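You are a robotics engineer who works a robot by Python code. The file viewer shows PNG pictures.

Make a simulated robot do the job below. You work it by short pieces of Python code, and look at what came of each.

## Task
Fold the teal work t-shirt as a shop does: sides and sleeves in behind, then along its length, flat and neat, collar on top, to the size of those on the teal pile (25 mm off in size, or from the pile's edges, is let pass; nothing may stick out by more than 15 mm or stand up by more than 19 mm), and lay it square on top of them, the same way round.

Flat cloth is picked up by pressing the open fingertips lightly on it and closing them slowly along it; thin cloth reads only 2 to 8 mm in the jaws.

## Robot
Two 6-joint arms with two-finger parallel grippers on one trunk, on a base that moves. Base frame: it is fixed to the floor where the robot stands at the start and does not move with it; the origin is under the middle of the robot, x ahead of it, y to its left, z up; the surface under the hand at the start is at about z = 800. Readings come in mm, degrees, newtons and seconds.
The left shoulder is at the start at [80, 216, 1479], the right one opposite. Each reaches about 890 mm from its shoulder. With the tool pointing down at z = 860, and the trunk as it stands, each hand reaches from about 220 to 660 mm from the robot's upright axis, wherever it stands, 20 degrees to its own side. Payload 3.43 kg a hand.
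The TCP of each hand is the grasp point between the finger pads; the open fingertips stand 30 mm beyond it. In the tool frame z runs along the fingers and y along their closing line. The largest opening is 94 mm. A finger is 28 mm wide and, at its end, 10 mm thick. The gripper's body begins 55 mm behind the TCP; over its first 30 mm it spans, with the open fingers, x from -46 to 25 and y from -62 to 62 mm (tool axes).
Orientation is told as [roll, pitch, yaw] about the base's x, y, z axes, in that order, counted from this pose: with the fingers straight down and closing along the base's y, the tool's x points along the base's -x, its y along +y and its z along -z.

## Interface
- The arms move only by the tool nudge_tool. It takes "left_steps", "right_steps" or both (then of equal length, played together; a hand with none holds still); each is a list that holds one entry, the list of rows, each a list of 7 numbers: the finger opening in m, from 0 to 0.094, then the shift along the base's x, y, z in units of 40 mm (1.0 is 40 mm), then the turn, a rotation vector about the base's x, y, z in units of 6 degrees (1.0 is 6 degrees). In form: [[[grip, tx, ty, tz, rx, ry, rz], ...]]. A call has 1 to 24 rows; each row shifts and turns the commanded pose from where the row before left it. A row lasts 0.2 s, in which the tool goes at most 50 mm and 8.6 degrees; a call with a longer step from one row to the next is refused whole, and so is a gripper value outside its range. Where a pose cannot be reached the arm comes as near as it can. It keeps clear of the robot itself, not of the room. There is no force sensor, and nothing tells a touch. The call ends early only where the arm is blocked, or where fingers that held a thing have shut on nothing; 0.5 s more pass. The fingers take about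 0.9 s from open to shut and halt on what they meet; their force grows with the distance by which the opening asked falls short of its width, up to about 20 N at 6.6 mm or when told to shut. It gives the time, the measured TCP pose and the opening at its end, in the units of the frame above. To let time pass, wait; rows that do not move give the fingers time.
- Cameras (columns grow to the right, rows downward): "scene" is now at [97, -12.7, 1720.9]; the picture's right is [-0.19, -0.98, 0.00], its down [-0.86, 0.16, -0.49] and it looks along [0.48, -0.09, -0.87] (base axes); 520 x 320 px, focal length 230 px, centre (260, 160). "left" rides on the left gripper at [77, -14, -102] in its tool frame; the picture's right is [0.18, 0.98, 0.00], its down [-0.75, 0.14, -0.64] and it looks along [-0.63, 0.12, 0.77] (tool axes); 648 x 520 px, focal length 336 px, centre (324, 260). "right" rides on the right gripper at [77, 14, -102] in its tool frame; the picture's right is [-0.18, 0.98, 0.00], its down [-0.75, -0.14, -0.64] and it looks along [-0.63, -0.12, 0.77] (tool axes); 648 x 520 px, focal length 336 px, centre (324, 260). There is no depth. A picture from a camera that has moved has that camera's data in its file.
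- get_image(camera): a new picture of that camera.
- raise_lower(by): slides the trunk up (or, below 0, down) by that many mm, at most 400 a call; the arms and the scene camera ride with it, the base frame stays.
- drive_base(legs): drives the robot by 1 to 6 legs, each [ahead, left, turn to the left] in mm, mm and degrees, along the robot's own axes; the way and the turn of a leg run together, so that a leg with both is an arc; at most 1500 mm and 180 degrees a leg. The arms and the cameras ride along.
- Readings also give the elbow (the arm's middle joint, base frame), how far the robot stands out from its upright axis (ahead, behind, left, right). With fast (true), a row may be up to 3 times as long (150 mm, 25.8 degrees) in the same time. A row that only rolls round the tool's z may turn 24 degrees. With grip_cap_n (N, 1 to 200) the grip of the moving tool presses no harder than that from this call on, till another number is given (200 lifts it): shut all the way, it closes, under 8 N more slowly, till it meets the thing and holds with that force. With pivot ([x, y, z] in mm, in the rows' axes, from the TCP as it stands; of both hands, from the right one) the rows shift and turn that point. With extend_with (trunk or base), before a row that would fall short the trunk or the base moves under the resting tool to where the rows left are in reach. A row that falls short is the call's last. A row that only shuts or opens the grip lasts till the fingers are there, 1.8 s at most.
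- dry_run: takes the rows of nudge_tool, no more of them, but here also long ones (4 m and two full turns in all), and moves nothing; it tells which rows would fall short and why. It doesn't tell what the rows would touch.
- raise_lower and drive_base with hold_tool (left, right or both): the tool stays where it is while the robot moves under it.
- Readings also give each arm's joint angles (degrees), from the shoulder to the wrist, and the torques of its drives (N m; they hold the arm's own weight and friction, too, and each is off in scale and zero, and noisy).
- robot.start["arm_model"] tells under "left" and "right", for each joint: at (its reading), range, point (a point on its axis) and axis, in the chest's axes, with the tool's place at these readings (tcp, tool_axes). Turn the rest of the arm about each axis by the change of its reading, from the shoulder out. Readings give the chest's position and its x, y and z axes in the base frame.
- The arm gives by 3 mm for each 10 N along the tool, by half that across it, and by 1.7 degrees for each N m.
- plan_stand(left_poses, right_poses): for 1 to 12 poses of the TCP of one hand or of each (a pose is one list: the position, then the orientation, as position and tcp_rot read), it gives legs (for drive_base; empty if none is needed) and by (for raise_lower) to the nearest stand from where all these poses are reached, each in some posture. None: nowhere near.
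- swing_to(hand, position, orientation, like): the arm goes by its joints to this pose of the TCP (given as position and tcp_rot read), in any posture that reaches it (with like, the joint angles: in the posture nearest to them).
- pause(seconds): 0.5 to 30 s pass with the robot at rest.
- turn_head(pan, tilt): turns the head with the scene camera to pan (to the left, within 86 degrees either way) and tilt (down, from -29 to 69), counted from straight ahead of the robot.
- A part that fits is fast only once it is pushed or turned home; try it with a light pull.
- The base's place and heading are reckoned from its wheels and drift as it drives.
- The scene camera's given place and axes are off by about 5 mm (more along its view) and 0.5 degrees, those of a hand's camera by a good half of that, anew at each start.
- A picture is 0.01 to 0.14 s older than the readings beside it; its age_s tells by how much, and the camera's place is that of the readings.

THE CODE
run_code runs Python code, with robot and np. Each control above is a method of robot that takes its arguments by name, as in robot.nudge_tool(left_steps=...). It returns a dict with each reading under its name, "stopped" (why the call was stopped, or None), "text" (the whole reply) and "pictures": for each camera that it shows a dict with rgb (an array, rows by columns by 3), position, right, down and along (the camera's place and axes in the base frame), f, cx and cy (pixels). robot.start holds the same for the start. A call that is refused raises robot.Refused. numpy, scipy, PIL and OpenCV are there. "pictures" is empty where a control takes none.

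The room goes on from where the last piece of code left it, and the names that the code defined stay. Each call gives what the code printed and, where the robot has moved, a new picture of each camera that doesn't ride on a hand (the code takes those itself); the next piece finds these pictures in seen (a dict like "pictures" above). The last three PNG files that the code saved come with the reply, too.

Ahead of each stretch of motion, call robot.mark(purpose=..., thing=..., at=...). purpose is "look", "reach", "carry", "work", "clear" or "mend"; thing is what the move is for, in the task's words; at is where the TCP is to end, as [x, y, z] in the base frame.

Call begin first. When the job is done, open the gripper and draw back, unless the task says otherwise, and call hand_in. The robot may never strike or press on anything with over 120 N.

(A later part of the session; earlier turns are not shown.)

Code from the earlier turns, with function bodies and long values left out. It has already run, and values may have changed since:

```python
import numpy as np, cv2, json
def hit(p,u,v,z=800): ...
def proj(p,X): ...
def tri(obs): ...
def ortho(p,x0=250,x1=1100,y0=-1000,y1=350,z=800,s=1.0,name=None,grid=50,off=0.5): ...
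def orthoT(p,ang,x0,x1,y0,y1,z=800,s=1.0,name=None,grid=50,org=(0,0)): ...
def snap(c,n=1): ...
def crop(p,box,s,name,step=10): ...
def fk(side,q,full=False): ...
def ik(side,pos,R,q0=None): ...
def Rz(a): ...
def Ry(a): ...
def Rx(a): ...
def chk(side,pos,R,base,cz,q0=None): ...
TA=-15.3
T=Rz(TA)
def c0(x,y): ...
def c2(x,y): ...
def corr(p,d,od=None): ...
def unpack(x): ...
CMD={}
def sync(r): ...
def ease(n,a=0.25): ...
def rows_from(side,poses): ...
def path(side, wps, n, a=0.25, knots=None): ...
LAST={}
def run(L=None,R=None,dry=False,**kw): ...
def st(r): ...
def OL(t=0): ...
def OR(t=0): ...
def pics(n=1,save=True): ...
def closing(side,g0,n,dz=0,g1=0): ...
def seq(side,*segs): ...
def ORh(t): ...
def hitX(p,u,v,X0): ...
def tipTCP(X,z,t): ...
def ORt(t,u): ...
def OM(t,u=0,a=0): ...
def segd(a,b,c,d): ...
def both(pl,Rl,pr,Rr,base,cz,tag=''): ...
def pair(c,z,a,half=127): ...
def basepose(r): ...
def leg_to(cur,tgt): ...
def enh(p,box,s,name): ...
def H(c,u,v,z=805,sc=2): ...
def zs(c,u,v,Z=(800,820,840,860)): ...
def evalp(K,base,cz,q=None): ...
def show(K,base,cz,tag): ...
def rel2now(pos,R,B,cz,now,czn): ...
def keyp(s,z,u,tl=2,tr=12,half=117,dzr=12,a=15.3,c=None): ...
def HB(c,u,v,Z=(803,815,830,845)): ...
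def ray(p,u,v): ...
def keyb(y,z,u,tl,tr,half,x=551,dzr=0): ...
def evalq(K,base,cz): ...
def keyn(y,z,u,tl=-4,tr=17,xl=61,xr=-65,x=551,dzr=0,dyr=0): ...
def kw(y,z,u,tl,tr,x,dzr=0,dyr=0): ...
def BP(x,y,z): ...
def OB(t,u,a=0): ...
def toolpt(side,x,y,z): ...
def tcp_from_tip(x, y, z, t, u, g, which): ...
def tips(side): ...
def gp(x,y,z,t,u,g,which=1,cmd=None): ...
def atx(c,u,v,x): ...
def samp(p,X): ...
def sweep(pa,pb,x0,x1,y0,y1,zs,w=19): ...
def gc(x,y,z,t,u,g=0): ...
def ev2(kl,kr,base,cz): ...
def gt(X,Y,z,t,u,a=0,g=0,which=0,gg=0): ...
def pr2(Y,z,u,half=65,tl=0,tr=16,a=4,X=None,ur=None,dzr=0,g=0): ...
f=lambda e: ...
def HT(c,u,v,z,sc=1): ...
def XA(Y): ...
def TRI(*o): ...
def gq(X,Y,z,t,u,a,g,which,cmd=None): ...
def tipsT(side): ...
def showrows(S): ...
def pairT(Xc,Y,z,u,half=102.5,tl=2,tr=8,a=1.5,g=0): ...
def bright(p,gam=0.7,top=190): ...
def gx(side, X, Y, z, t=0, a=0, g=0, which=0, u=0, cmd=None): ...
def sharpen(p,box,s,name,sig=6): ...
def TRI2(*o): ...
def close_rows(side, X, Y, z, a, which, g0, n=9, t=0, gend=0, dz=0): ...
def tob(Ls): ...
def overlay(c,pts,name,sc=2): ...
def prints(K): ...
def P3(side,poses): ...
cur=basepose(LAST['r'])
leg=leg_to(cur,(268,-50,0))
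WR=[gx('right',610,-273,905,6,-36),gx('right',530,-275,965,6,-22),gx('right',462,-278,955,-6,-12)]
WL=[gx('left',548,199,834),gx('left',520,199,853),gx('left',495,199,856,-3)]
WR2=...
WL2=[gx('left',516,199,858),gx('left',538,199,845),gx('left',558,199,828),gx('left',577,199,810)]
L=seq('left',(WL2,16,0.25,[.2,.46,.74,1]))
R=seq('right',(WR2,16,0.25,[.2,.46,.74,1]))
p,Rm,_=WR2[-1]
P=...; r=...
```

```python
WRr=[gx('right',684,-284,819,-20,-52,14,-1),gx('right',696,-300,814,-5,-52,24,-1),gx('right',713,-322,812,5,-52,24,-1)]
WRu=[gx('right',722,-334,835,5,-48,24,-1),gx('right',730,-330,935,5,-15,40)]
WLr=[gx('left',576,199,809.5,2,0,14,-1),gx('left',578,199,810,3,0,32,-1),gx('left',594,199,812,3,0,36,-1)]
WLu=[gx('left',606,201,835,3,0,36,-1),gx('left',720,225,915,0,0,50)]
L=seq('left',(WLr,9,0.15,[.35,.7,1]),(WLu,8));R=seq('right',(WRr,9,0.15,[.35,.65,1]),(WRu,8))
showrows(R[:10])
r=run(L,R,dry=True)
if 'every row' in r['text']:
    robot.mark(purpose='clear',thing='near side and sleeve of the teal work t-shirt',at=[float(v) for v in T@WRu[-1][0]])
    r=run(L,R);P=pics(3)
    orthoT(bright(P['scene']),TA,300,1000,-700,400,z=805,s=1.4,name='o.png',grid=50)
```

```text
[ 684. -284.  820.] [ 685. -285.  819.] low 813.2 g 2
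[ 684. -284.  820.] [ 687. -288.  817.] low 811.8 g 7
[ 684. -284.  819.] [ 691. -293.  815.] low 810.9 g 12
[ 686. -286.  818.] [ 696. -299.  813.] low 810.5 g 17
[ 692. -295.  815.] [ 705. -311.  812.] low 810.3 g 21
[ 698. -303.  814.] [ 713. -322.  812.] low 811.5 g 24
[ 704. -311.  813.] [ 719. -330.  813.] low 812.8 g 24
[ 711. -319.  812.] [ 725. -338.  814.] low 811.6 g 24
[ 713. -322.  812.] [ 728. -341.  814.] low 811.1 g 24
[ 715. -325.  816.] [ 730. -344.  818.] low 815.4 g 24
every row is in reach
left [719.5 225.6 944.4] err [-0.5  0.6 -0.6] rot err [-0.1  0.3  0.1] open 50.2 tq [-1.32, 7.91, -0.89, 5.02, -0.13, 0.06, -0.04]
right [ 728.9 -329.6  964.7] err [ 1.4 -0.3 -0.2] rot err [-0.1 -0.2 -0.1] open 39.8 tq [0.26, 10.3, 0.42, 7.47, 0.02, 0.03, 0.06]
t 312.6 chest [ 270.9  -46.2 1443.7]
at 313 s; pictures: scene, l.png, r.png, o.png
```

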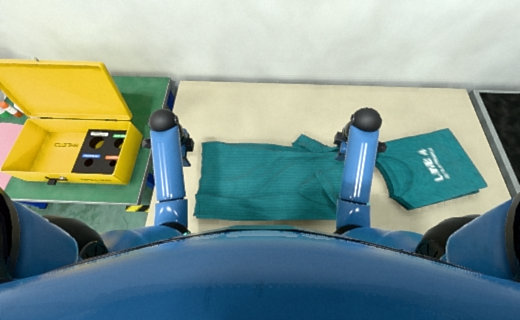

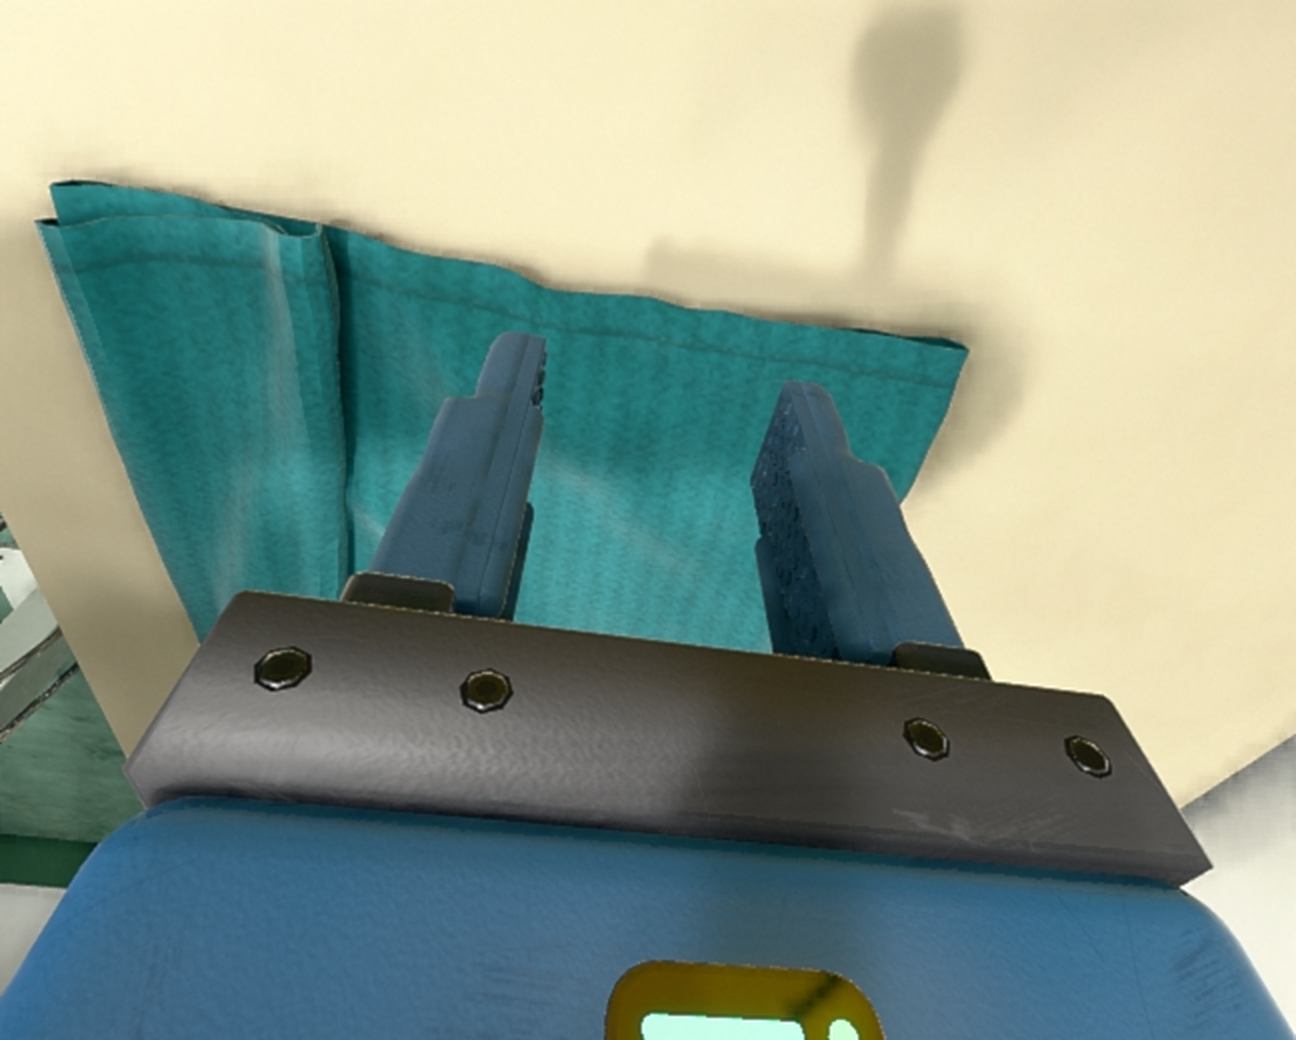

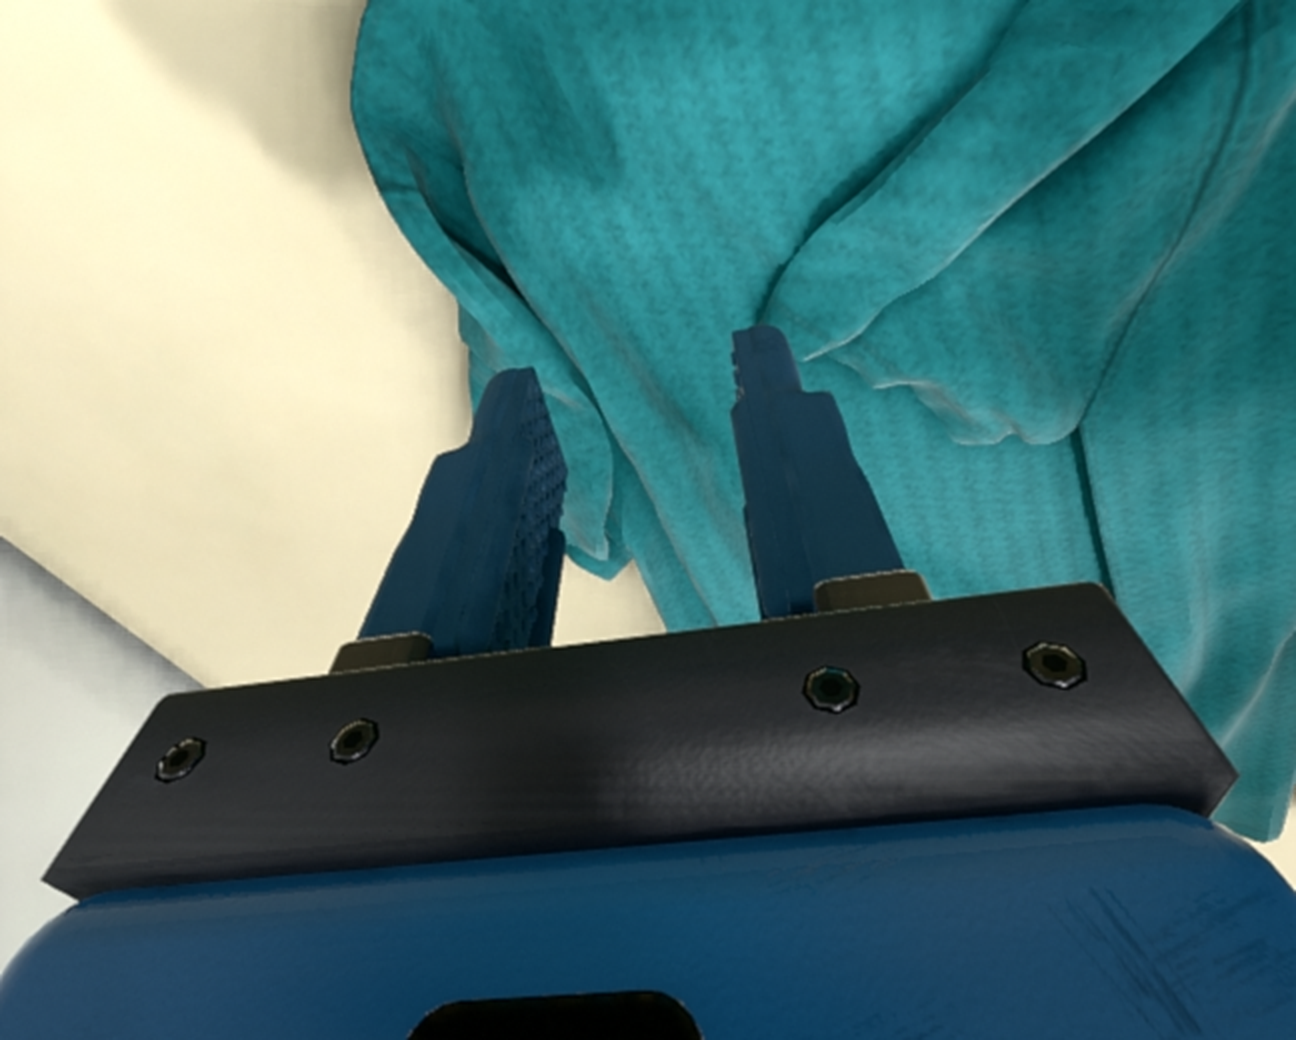

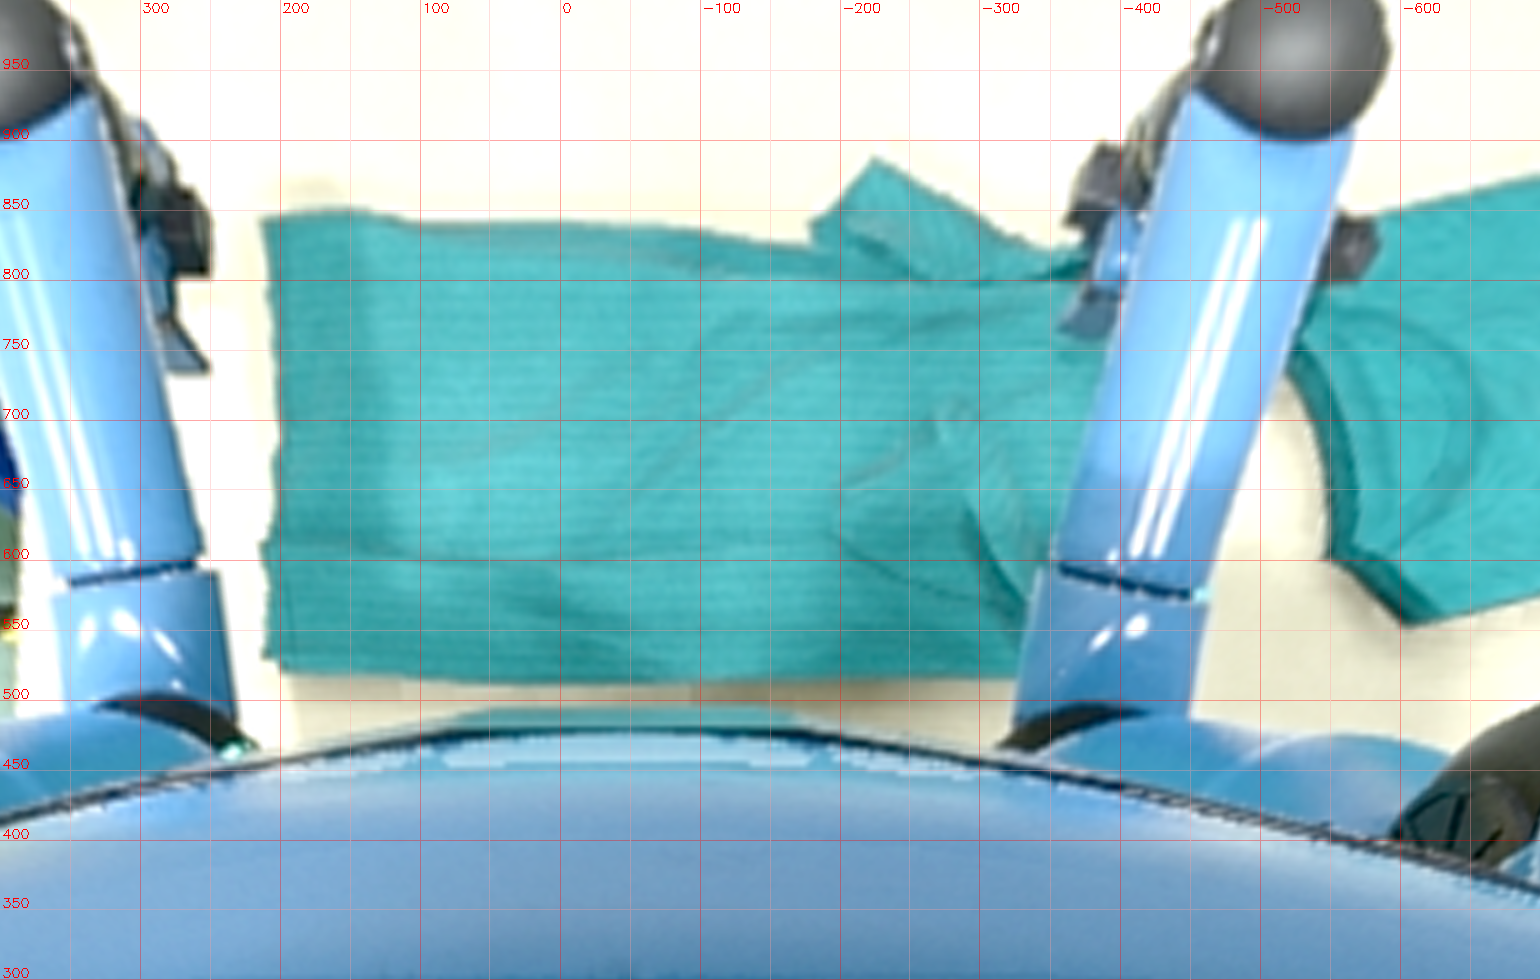

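```python
P=pics(6,save=False);Pc=P
orthoT(bright(P['right'],0.8,210),TA,480,930,-480,-100,z=812,s=2.5,name='or.png',grid=50)
orthoT(bright(P['left'],0.8,210),TA,480,900,0,260,z=806,s=2.8,name='ol.png',grid=50)
enh(P['left'],(380,140,520,240),9,'c1.png')
```

```text
at 313 s; pictures: or.png, ol.png, c1.png
```

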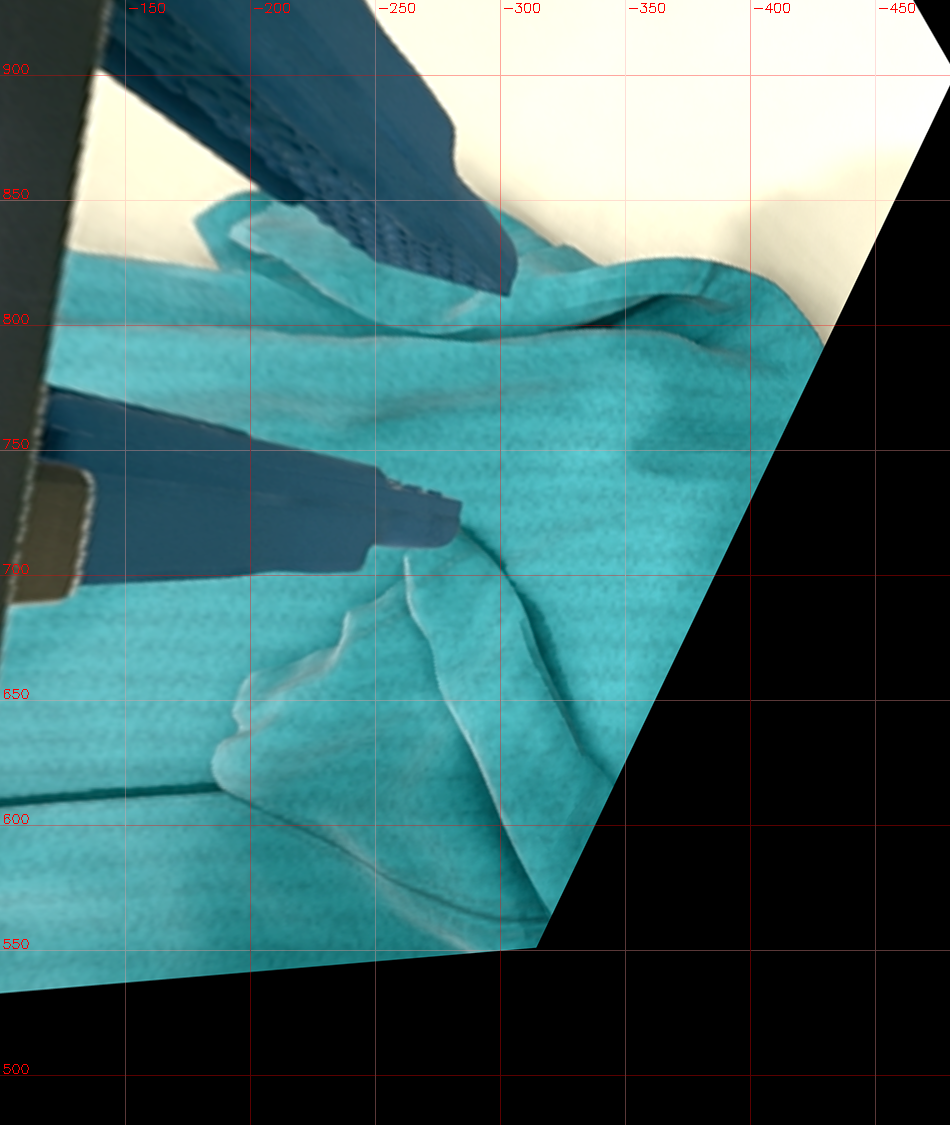

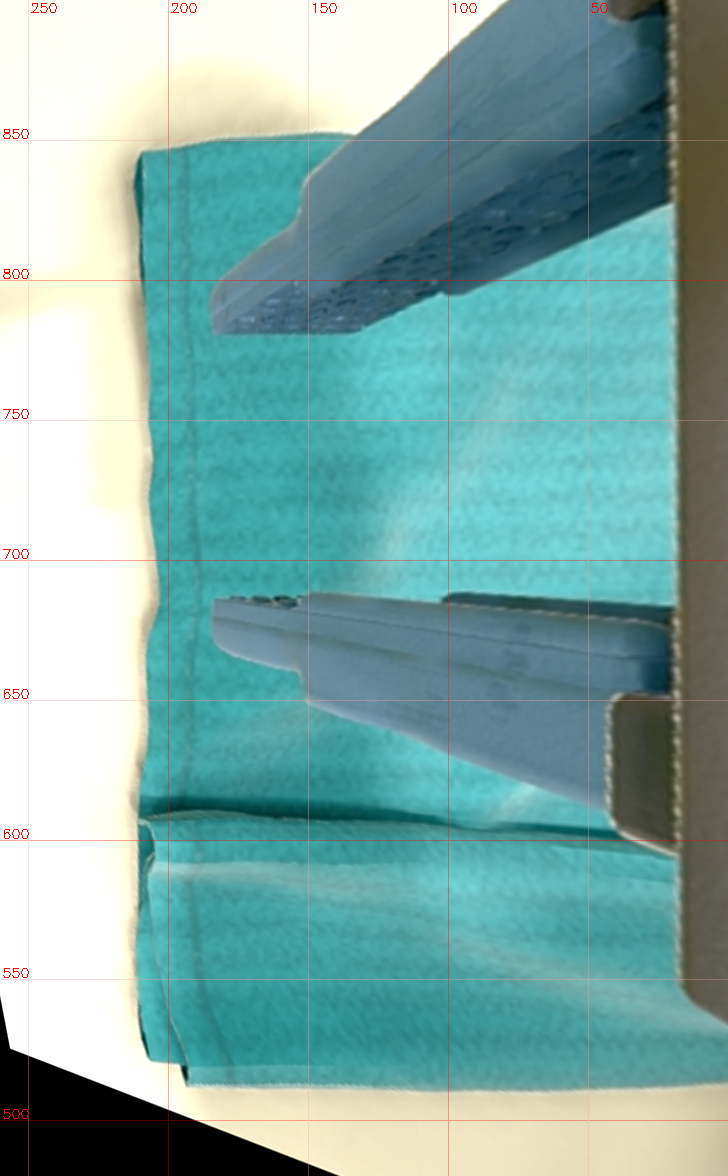

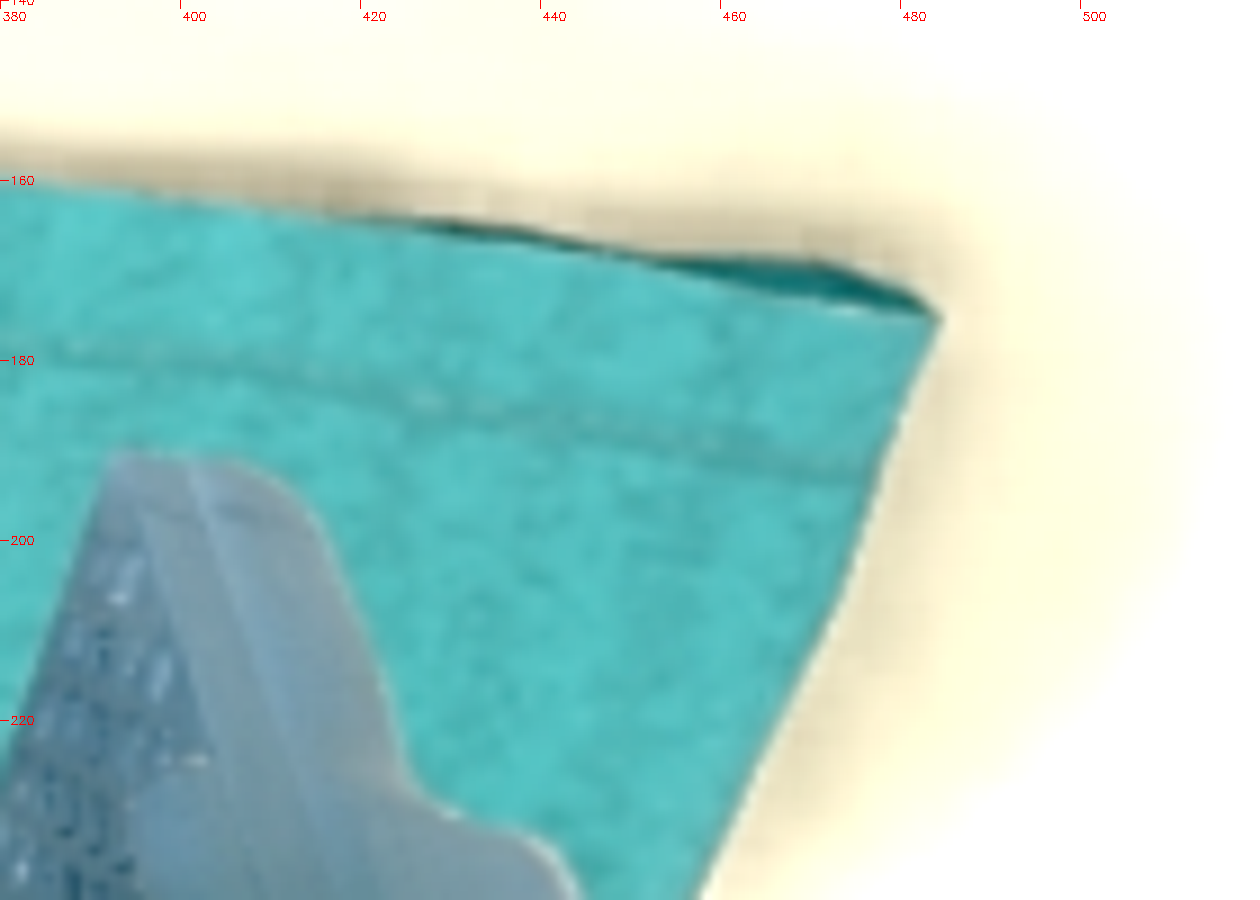

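```python
a_=-65
S0_=gx('right',600,-312,850,0,-55,0);S1_=gx('right',592,-313,808.6,0,a_,0);S2_=gx('right',628,-393,808.6,0,a_,0)
S3_=gx('right',645,-402,850,0,-50,10);S4_=gx('right',700,-345,950,5,-20,50)
R=seq('right',([S0_,S1_],9),([S2_],8,0.2),([S3_,S4_],7))
L=seq('left',([gx('left',865,232,885,3,0,60)],9));L+=[L[-1]]*(len(R)-len(L))
r=run(L,R,dry=True)
if 'every row' in r['text']:
    robot.mark(purpose='work',thing='smooth the near sleeve of the teal work t-shirt',at=[float(v) for v in T@S2_[0]])
    r=run(L,R);P=pics(3)
    orthoT(bright(P['scene']),TA,300,1000,-700,400,z=805,s=1.4,name='o.png',grid=50)
```

```text
every row is in reach
Traceback (most recent call last):
  File "code155", line 9, in <module>
    r=run(L,R);P=pics(3)
  File "code9", line 32, in run
    r=robot.nudge_tool(**a,**kw);LAST['r']=r
Refused: row 19 steps farther than a row can; nothing moved
at 313 s; pictures: scene
```

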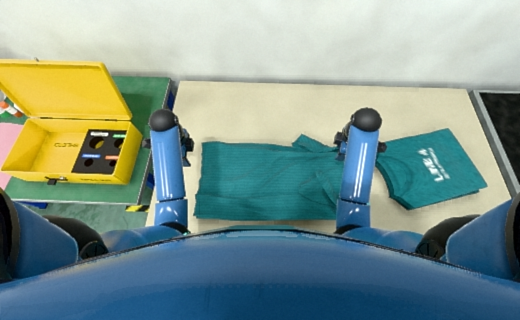

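```python
S3_=gx('right',640,-402,845,0,-58,6);S4_=gx('right',660,-385,955,5,-32,50)
R=seq('right',([S0_,S1_],9),([S2_],8,0.2),([S3_,S4_],7))
def maxstep(side,S):
    a=np.array(rows_from(side,S));return np.linalg.norm(a[:,1:4],axis=1).max()*40,np.linalg.norm(a[:,4:],axis=1).max()*6
print(maxstep('right',R))
r=run(L,R,dry=True)
if 'every row' in r['text']:
    r=run(L,R);P=pics(3)
    orthoT(bright(P['scene']),TA,300,1000,-700,400,z=805,s=1.4,name='o.png',grid=50)
```

```text
(np.float64(34.14868977082723), np.float64(7.572783378369865))
every row is in reach
left [863.2 232.1 914.3] err [-0.3  0.1 -0.7] rot err [-0.1  0.3  0.1] open 58.9 tq [-1.13, 13.29, -0.81, 4.76, -0.13, 0.0, -0.08]
right [ 658.9 -383.2  984.9] err [1.1 0.4 0. ] rot err [-0.  -0.3 -0. ] open 50.3 tq [0.89, 7.62, 0.43, 7.78, 0.1, 0.05, -0.01]
t 317.7 chest [ 270.9  -45.9 1443.7]
at 318 s; pictures: scene, l.png, r.png, o.png
```

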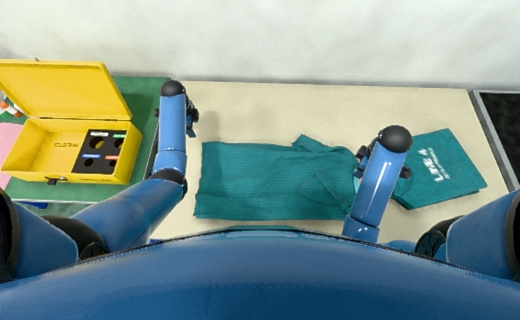

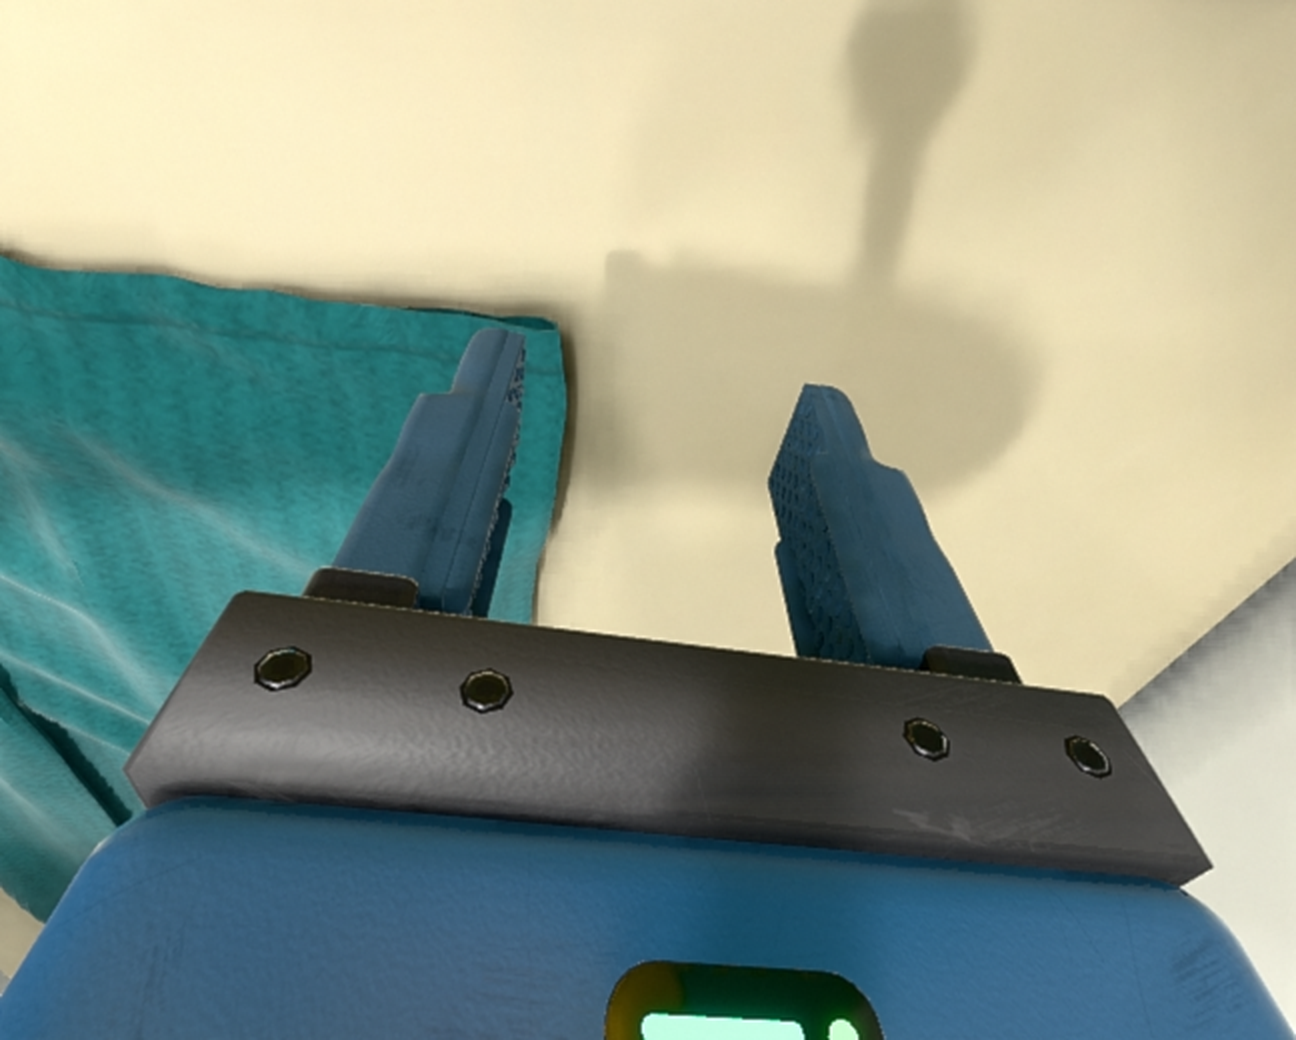

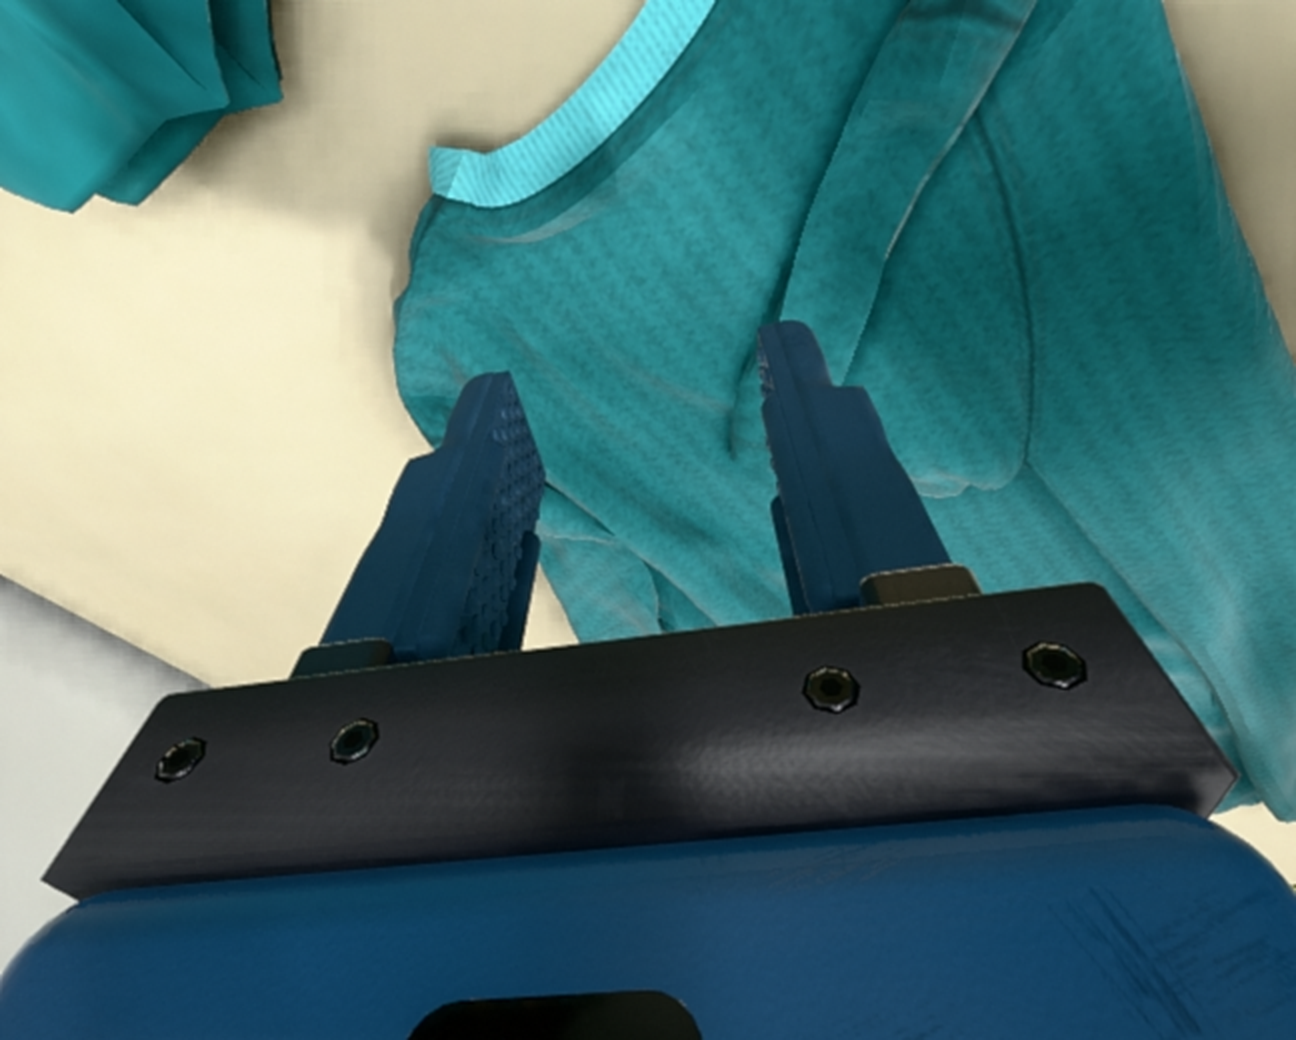

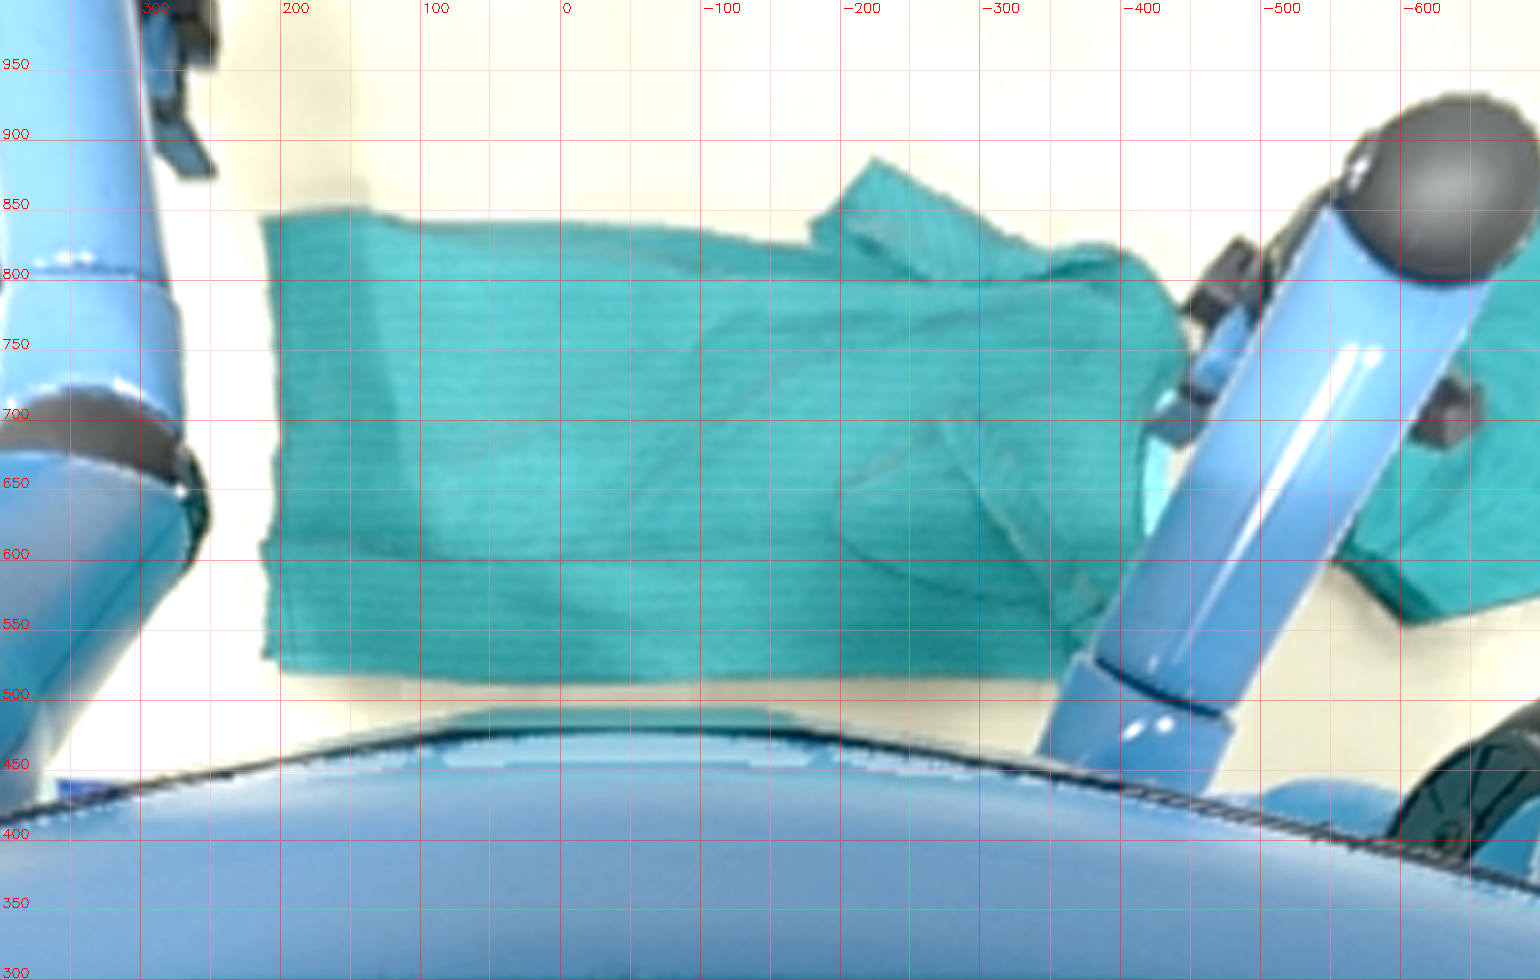

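```python
P=pics(6,save=False);Pd=P
orthoT(bright(P['right'],0.8,210),TA,480,880,-500,-150,z=814,s=3,name='or.png',grid=50)
orthoT(bright(P['scene'],0.8,210),TA,480,880,-500,-150,z=814,s=3,name='os.png',grid=50)
print('armpit',TRI2((Pc['right'],1083/2,425/2),(Pd['right'],1028/2,458/2)))
print('seam mid',TRI2((Pc['right'],1168/2,265/2),(Pd['right'],1027/2,300/2)))
```

```text
armpit (array([ 612., -191.,  811.]), np.float64(1.7))
seam mid (array([ 580., -251.,  802.]), np.float64(11.0))
at 318 s; pictures: or.png, os.png
```

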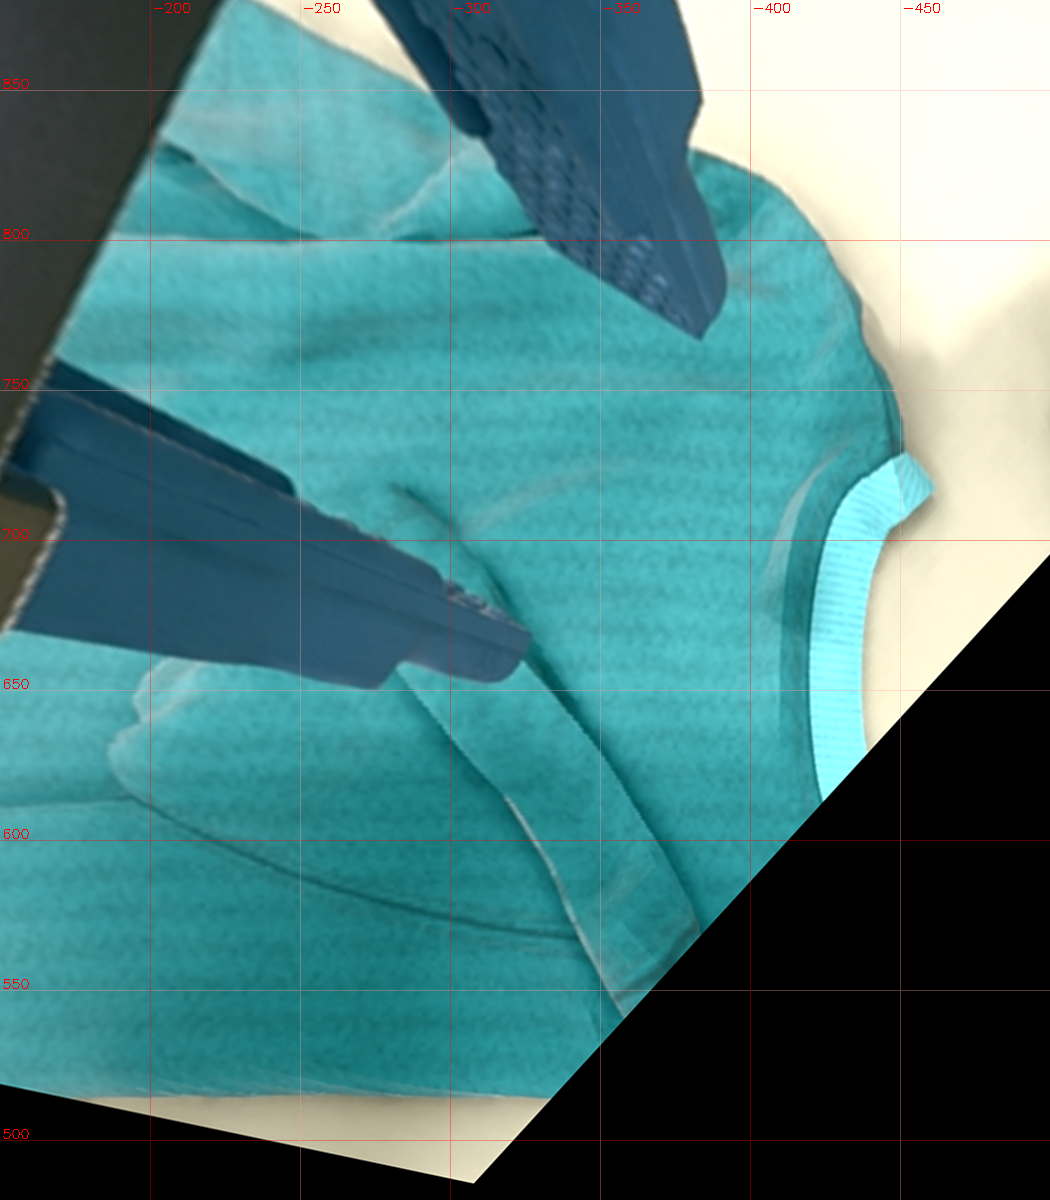

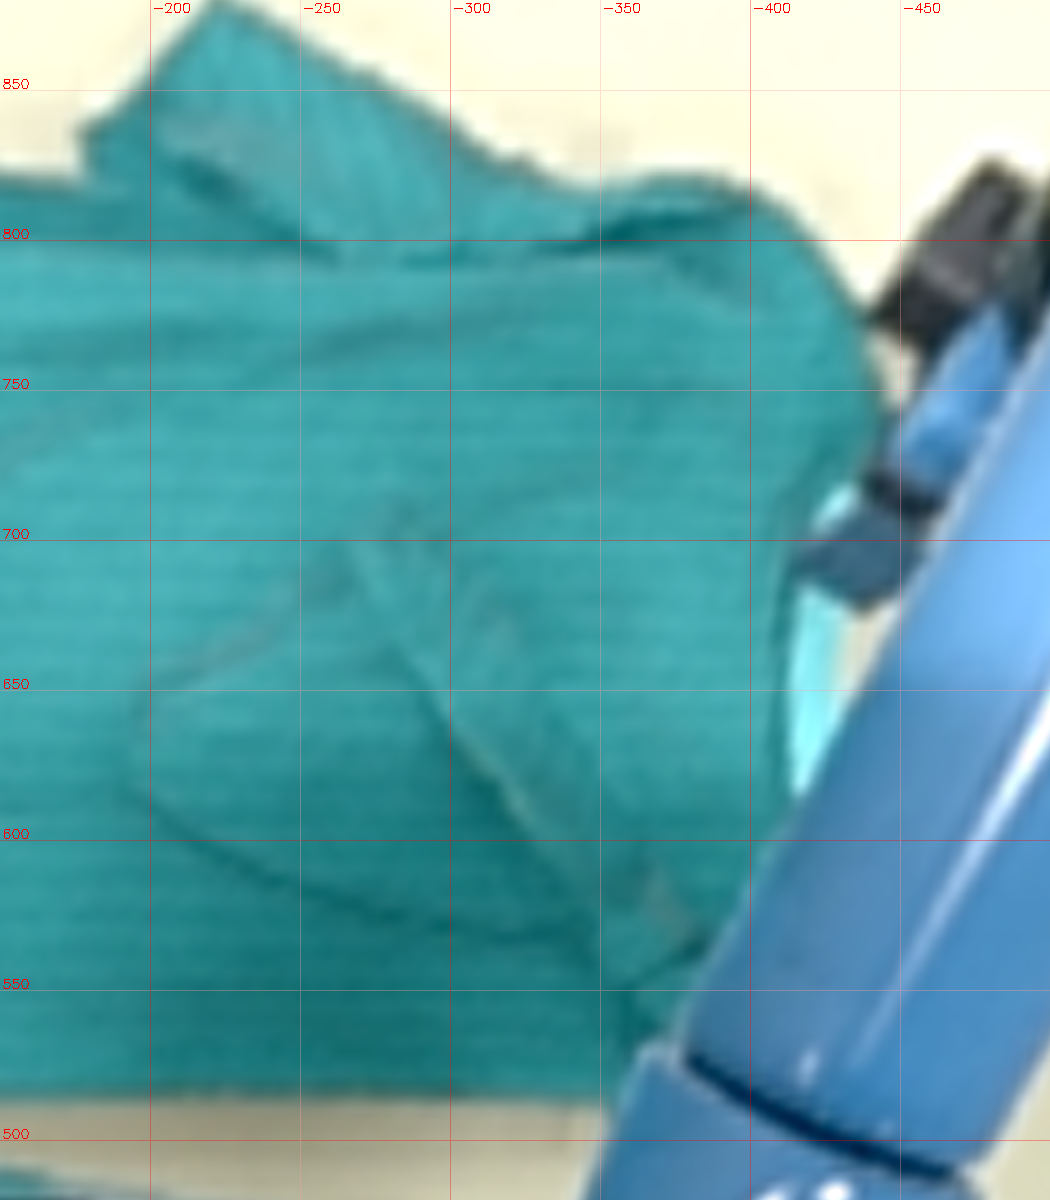

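```python
a_=-58
S0_=gx('right',568,-318,850,12,-52,60,-1);S1_=gx('right',568,-321,811,14,a_,60,-1);S2_=gx('right',606,-392,810.5,14,a_,60,-1)
R=seq('right',([S0_,S1_],9),([S2_],9,0.2))
print(maxstep('right',R))
r=run(None,R,dry=True)
if 'every row' in r['text']:
    robot.mark(purpose='work',thing='smooth the near sleeve of the teal work t-shirt',at=[float(v) for v in T@S2_[0]])
    r=run(None,R);P=pics(3)
    orthoT(bright(P['scene']),TA,300,1000,-700,400,z=805,s=1.4,name='o.png',grid=50)
```

```text
(np.float64(29.131331983451147), np.float64(4.114494917413139))
every row is in reach
left [863.1 232.2 914.1] err [-0.3  0.2 -0.9] rot err [-0.1  0.3  0.1] open 58.9 tq [-0.62, 13.54, -1.04, 4.8, -0.12, 0.03, -0.06]
right [ 619.4 -410.3  847. ] err [1.8 0.2 0.1] rot err [-0.1 -0.1 -0.1] open 59.3 tq [0.76, 3.65, 0.42, 8.13, -0.18, 0.34, 0.01]
t 321.9 chest [ 270.9  -46.1 1443.7]
at 322 s; pictures: scene, l.png, r.png, o.png
```

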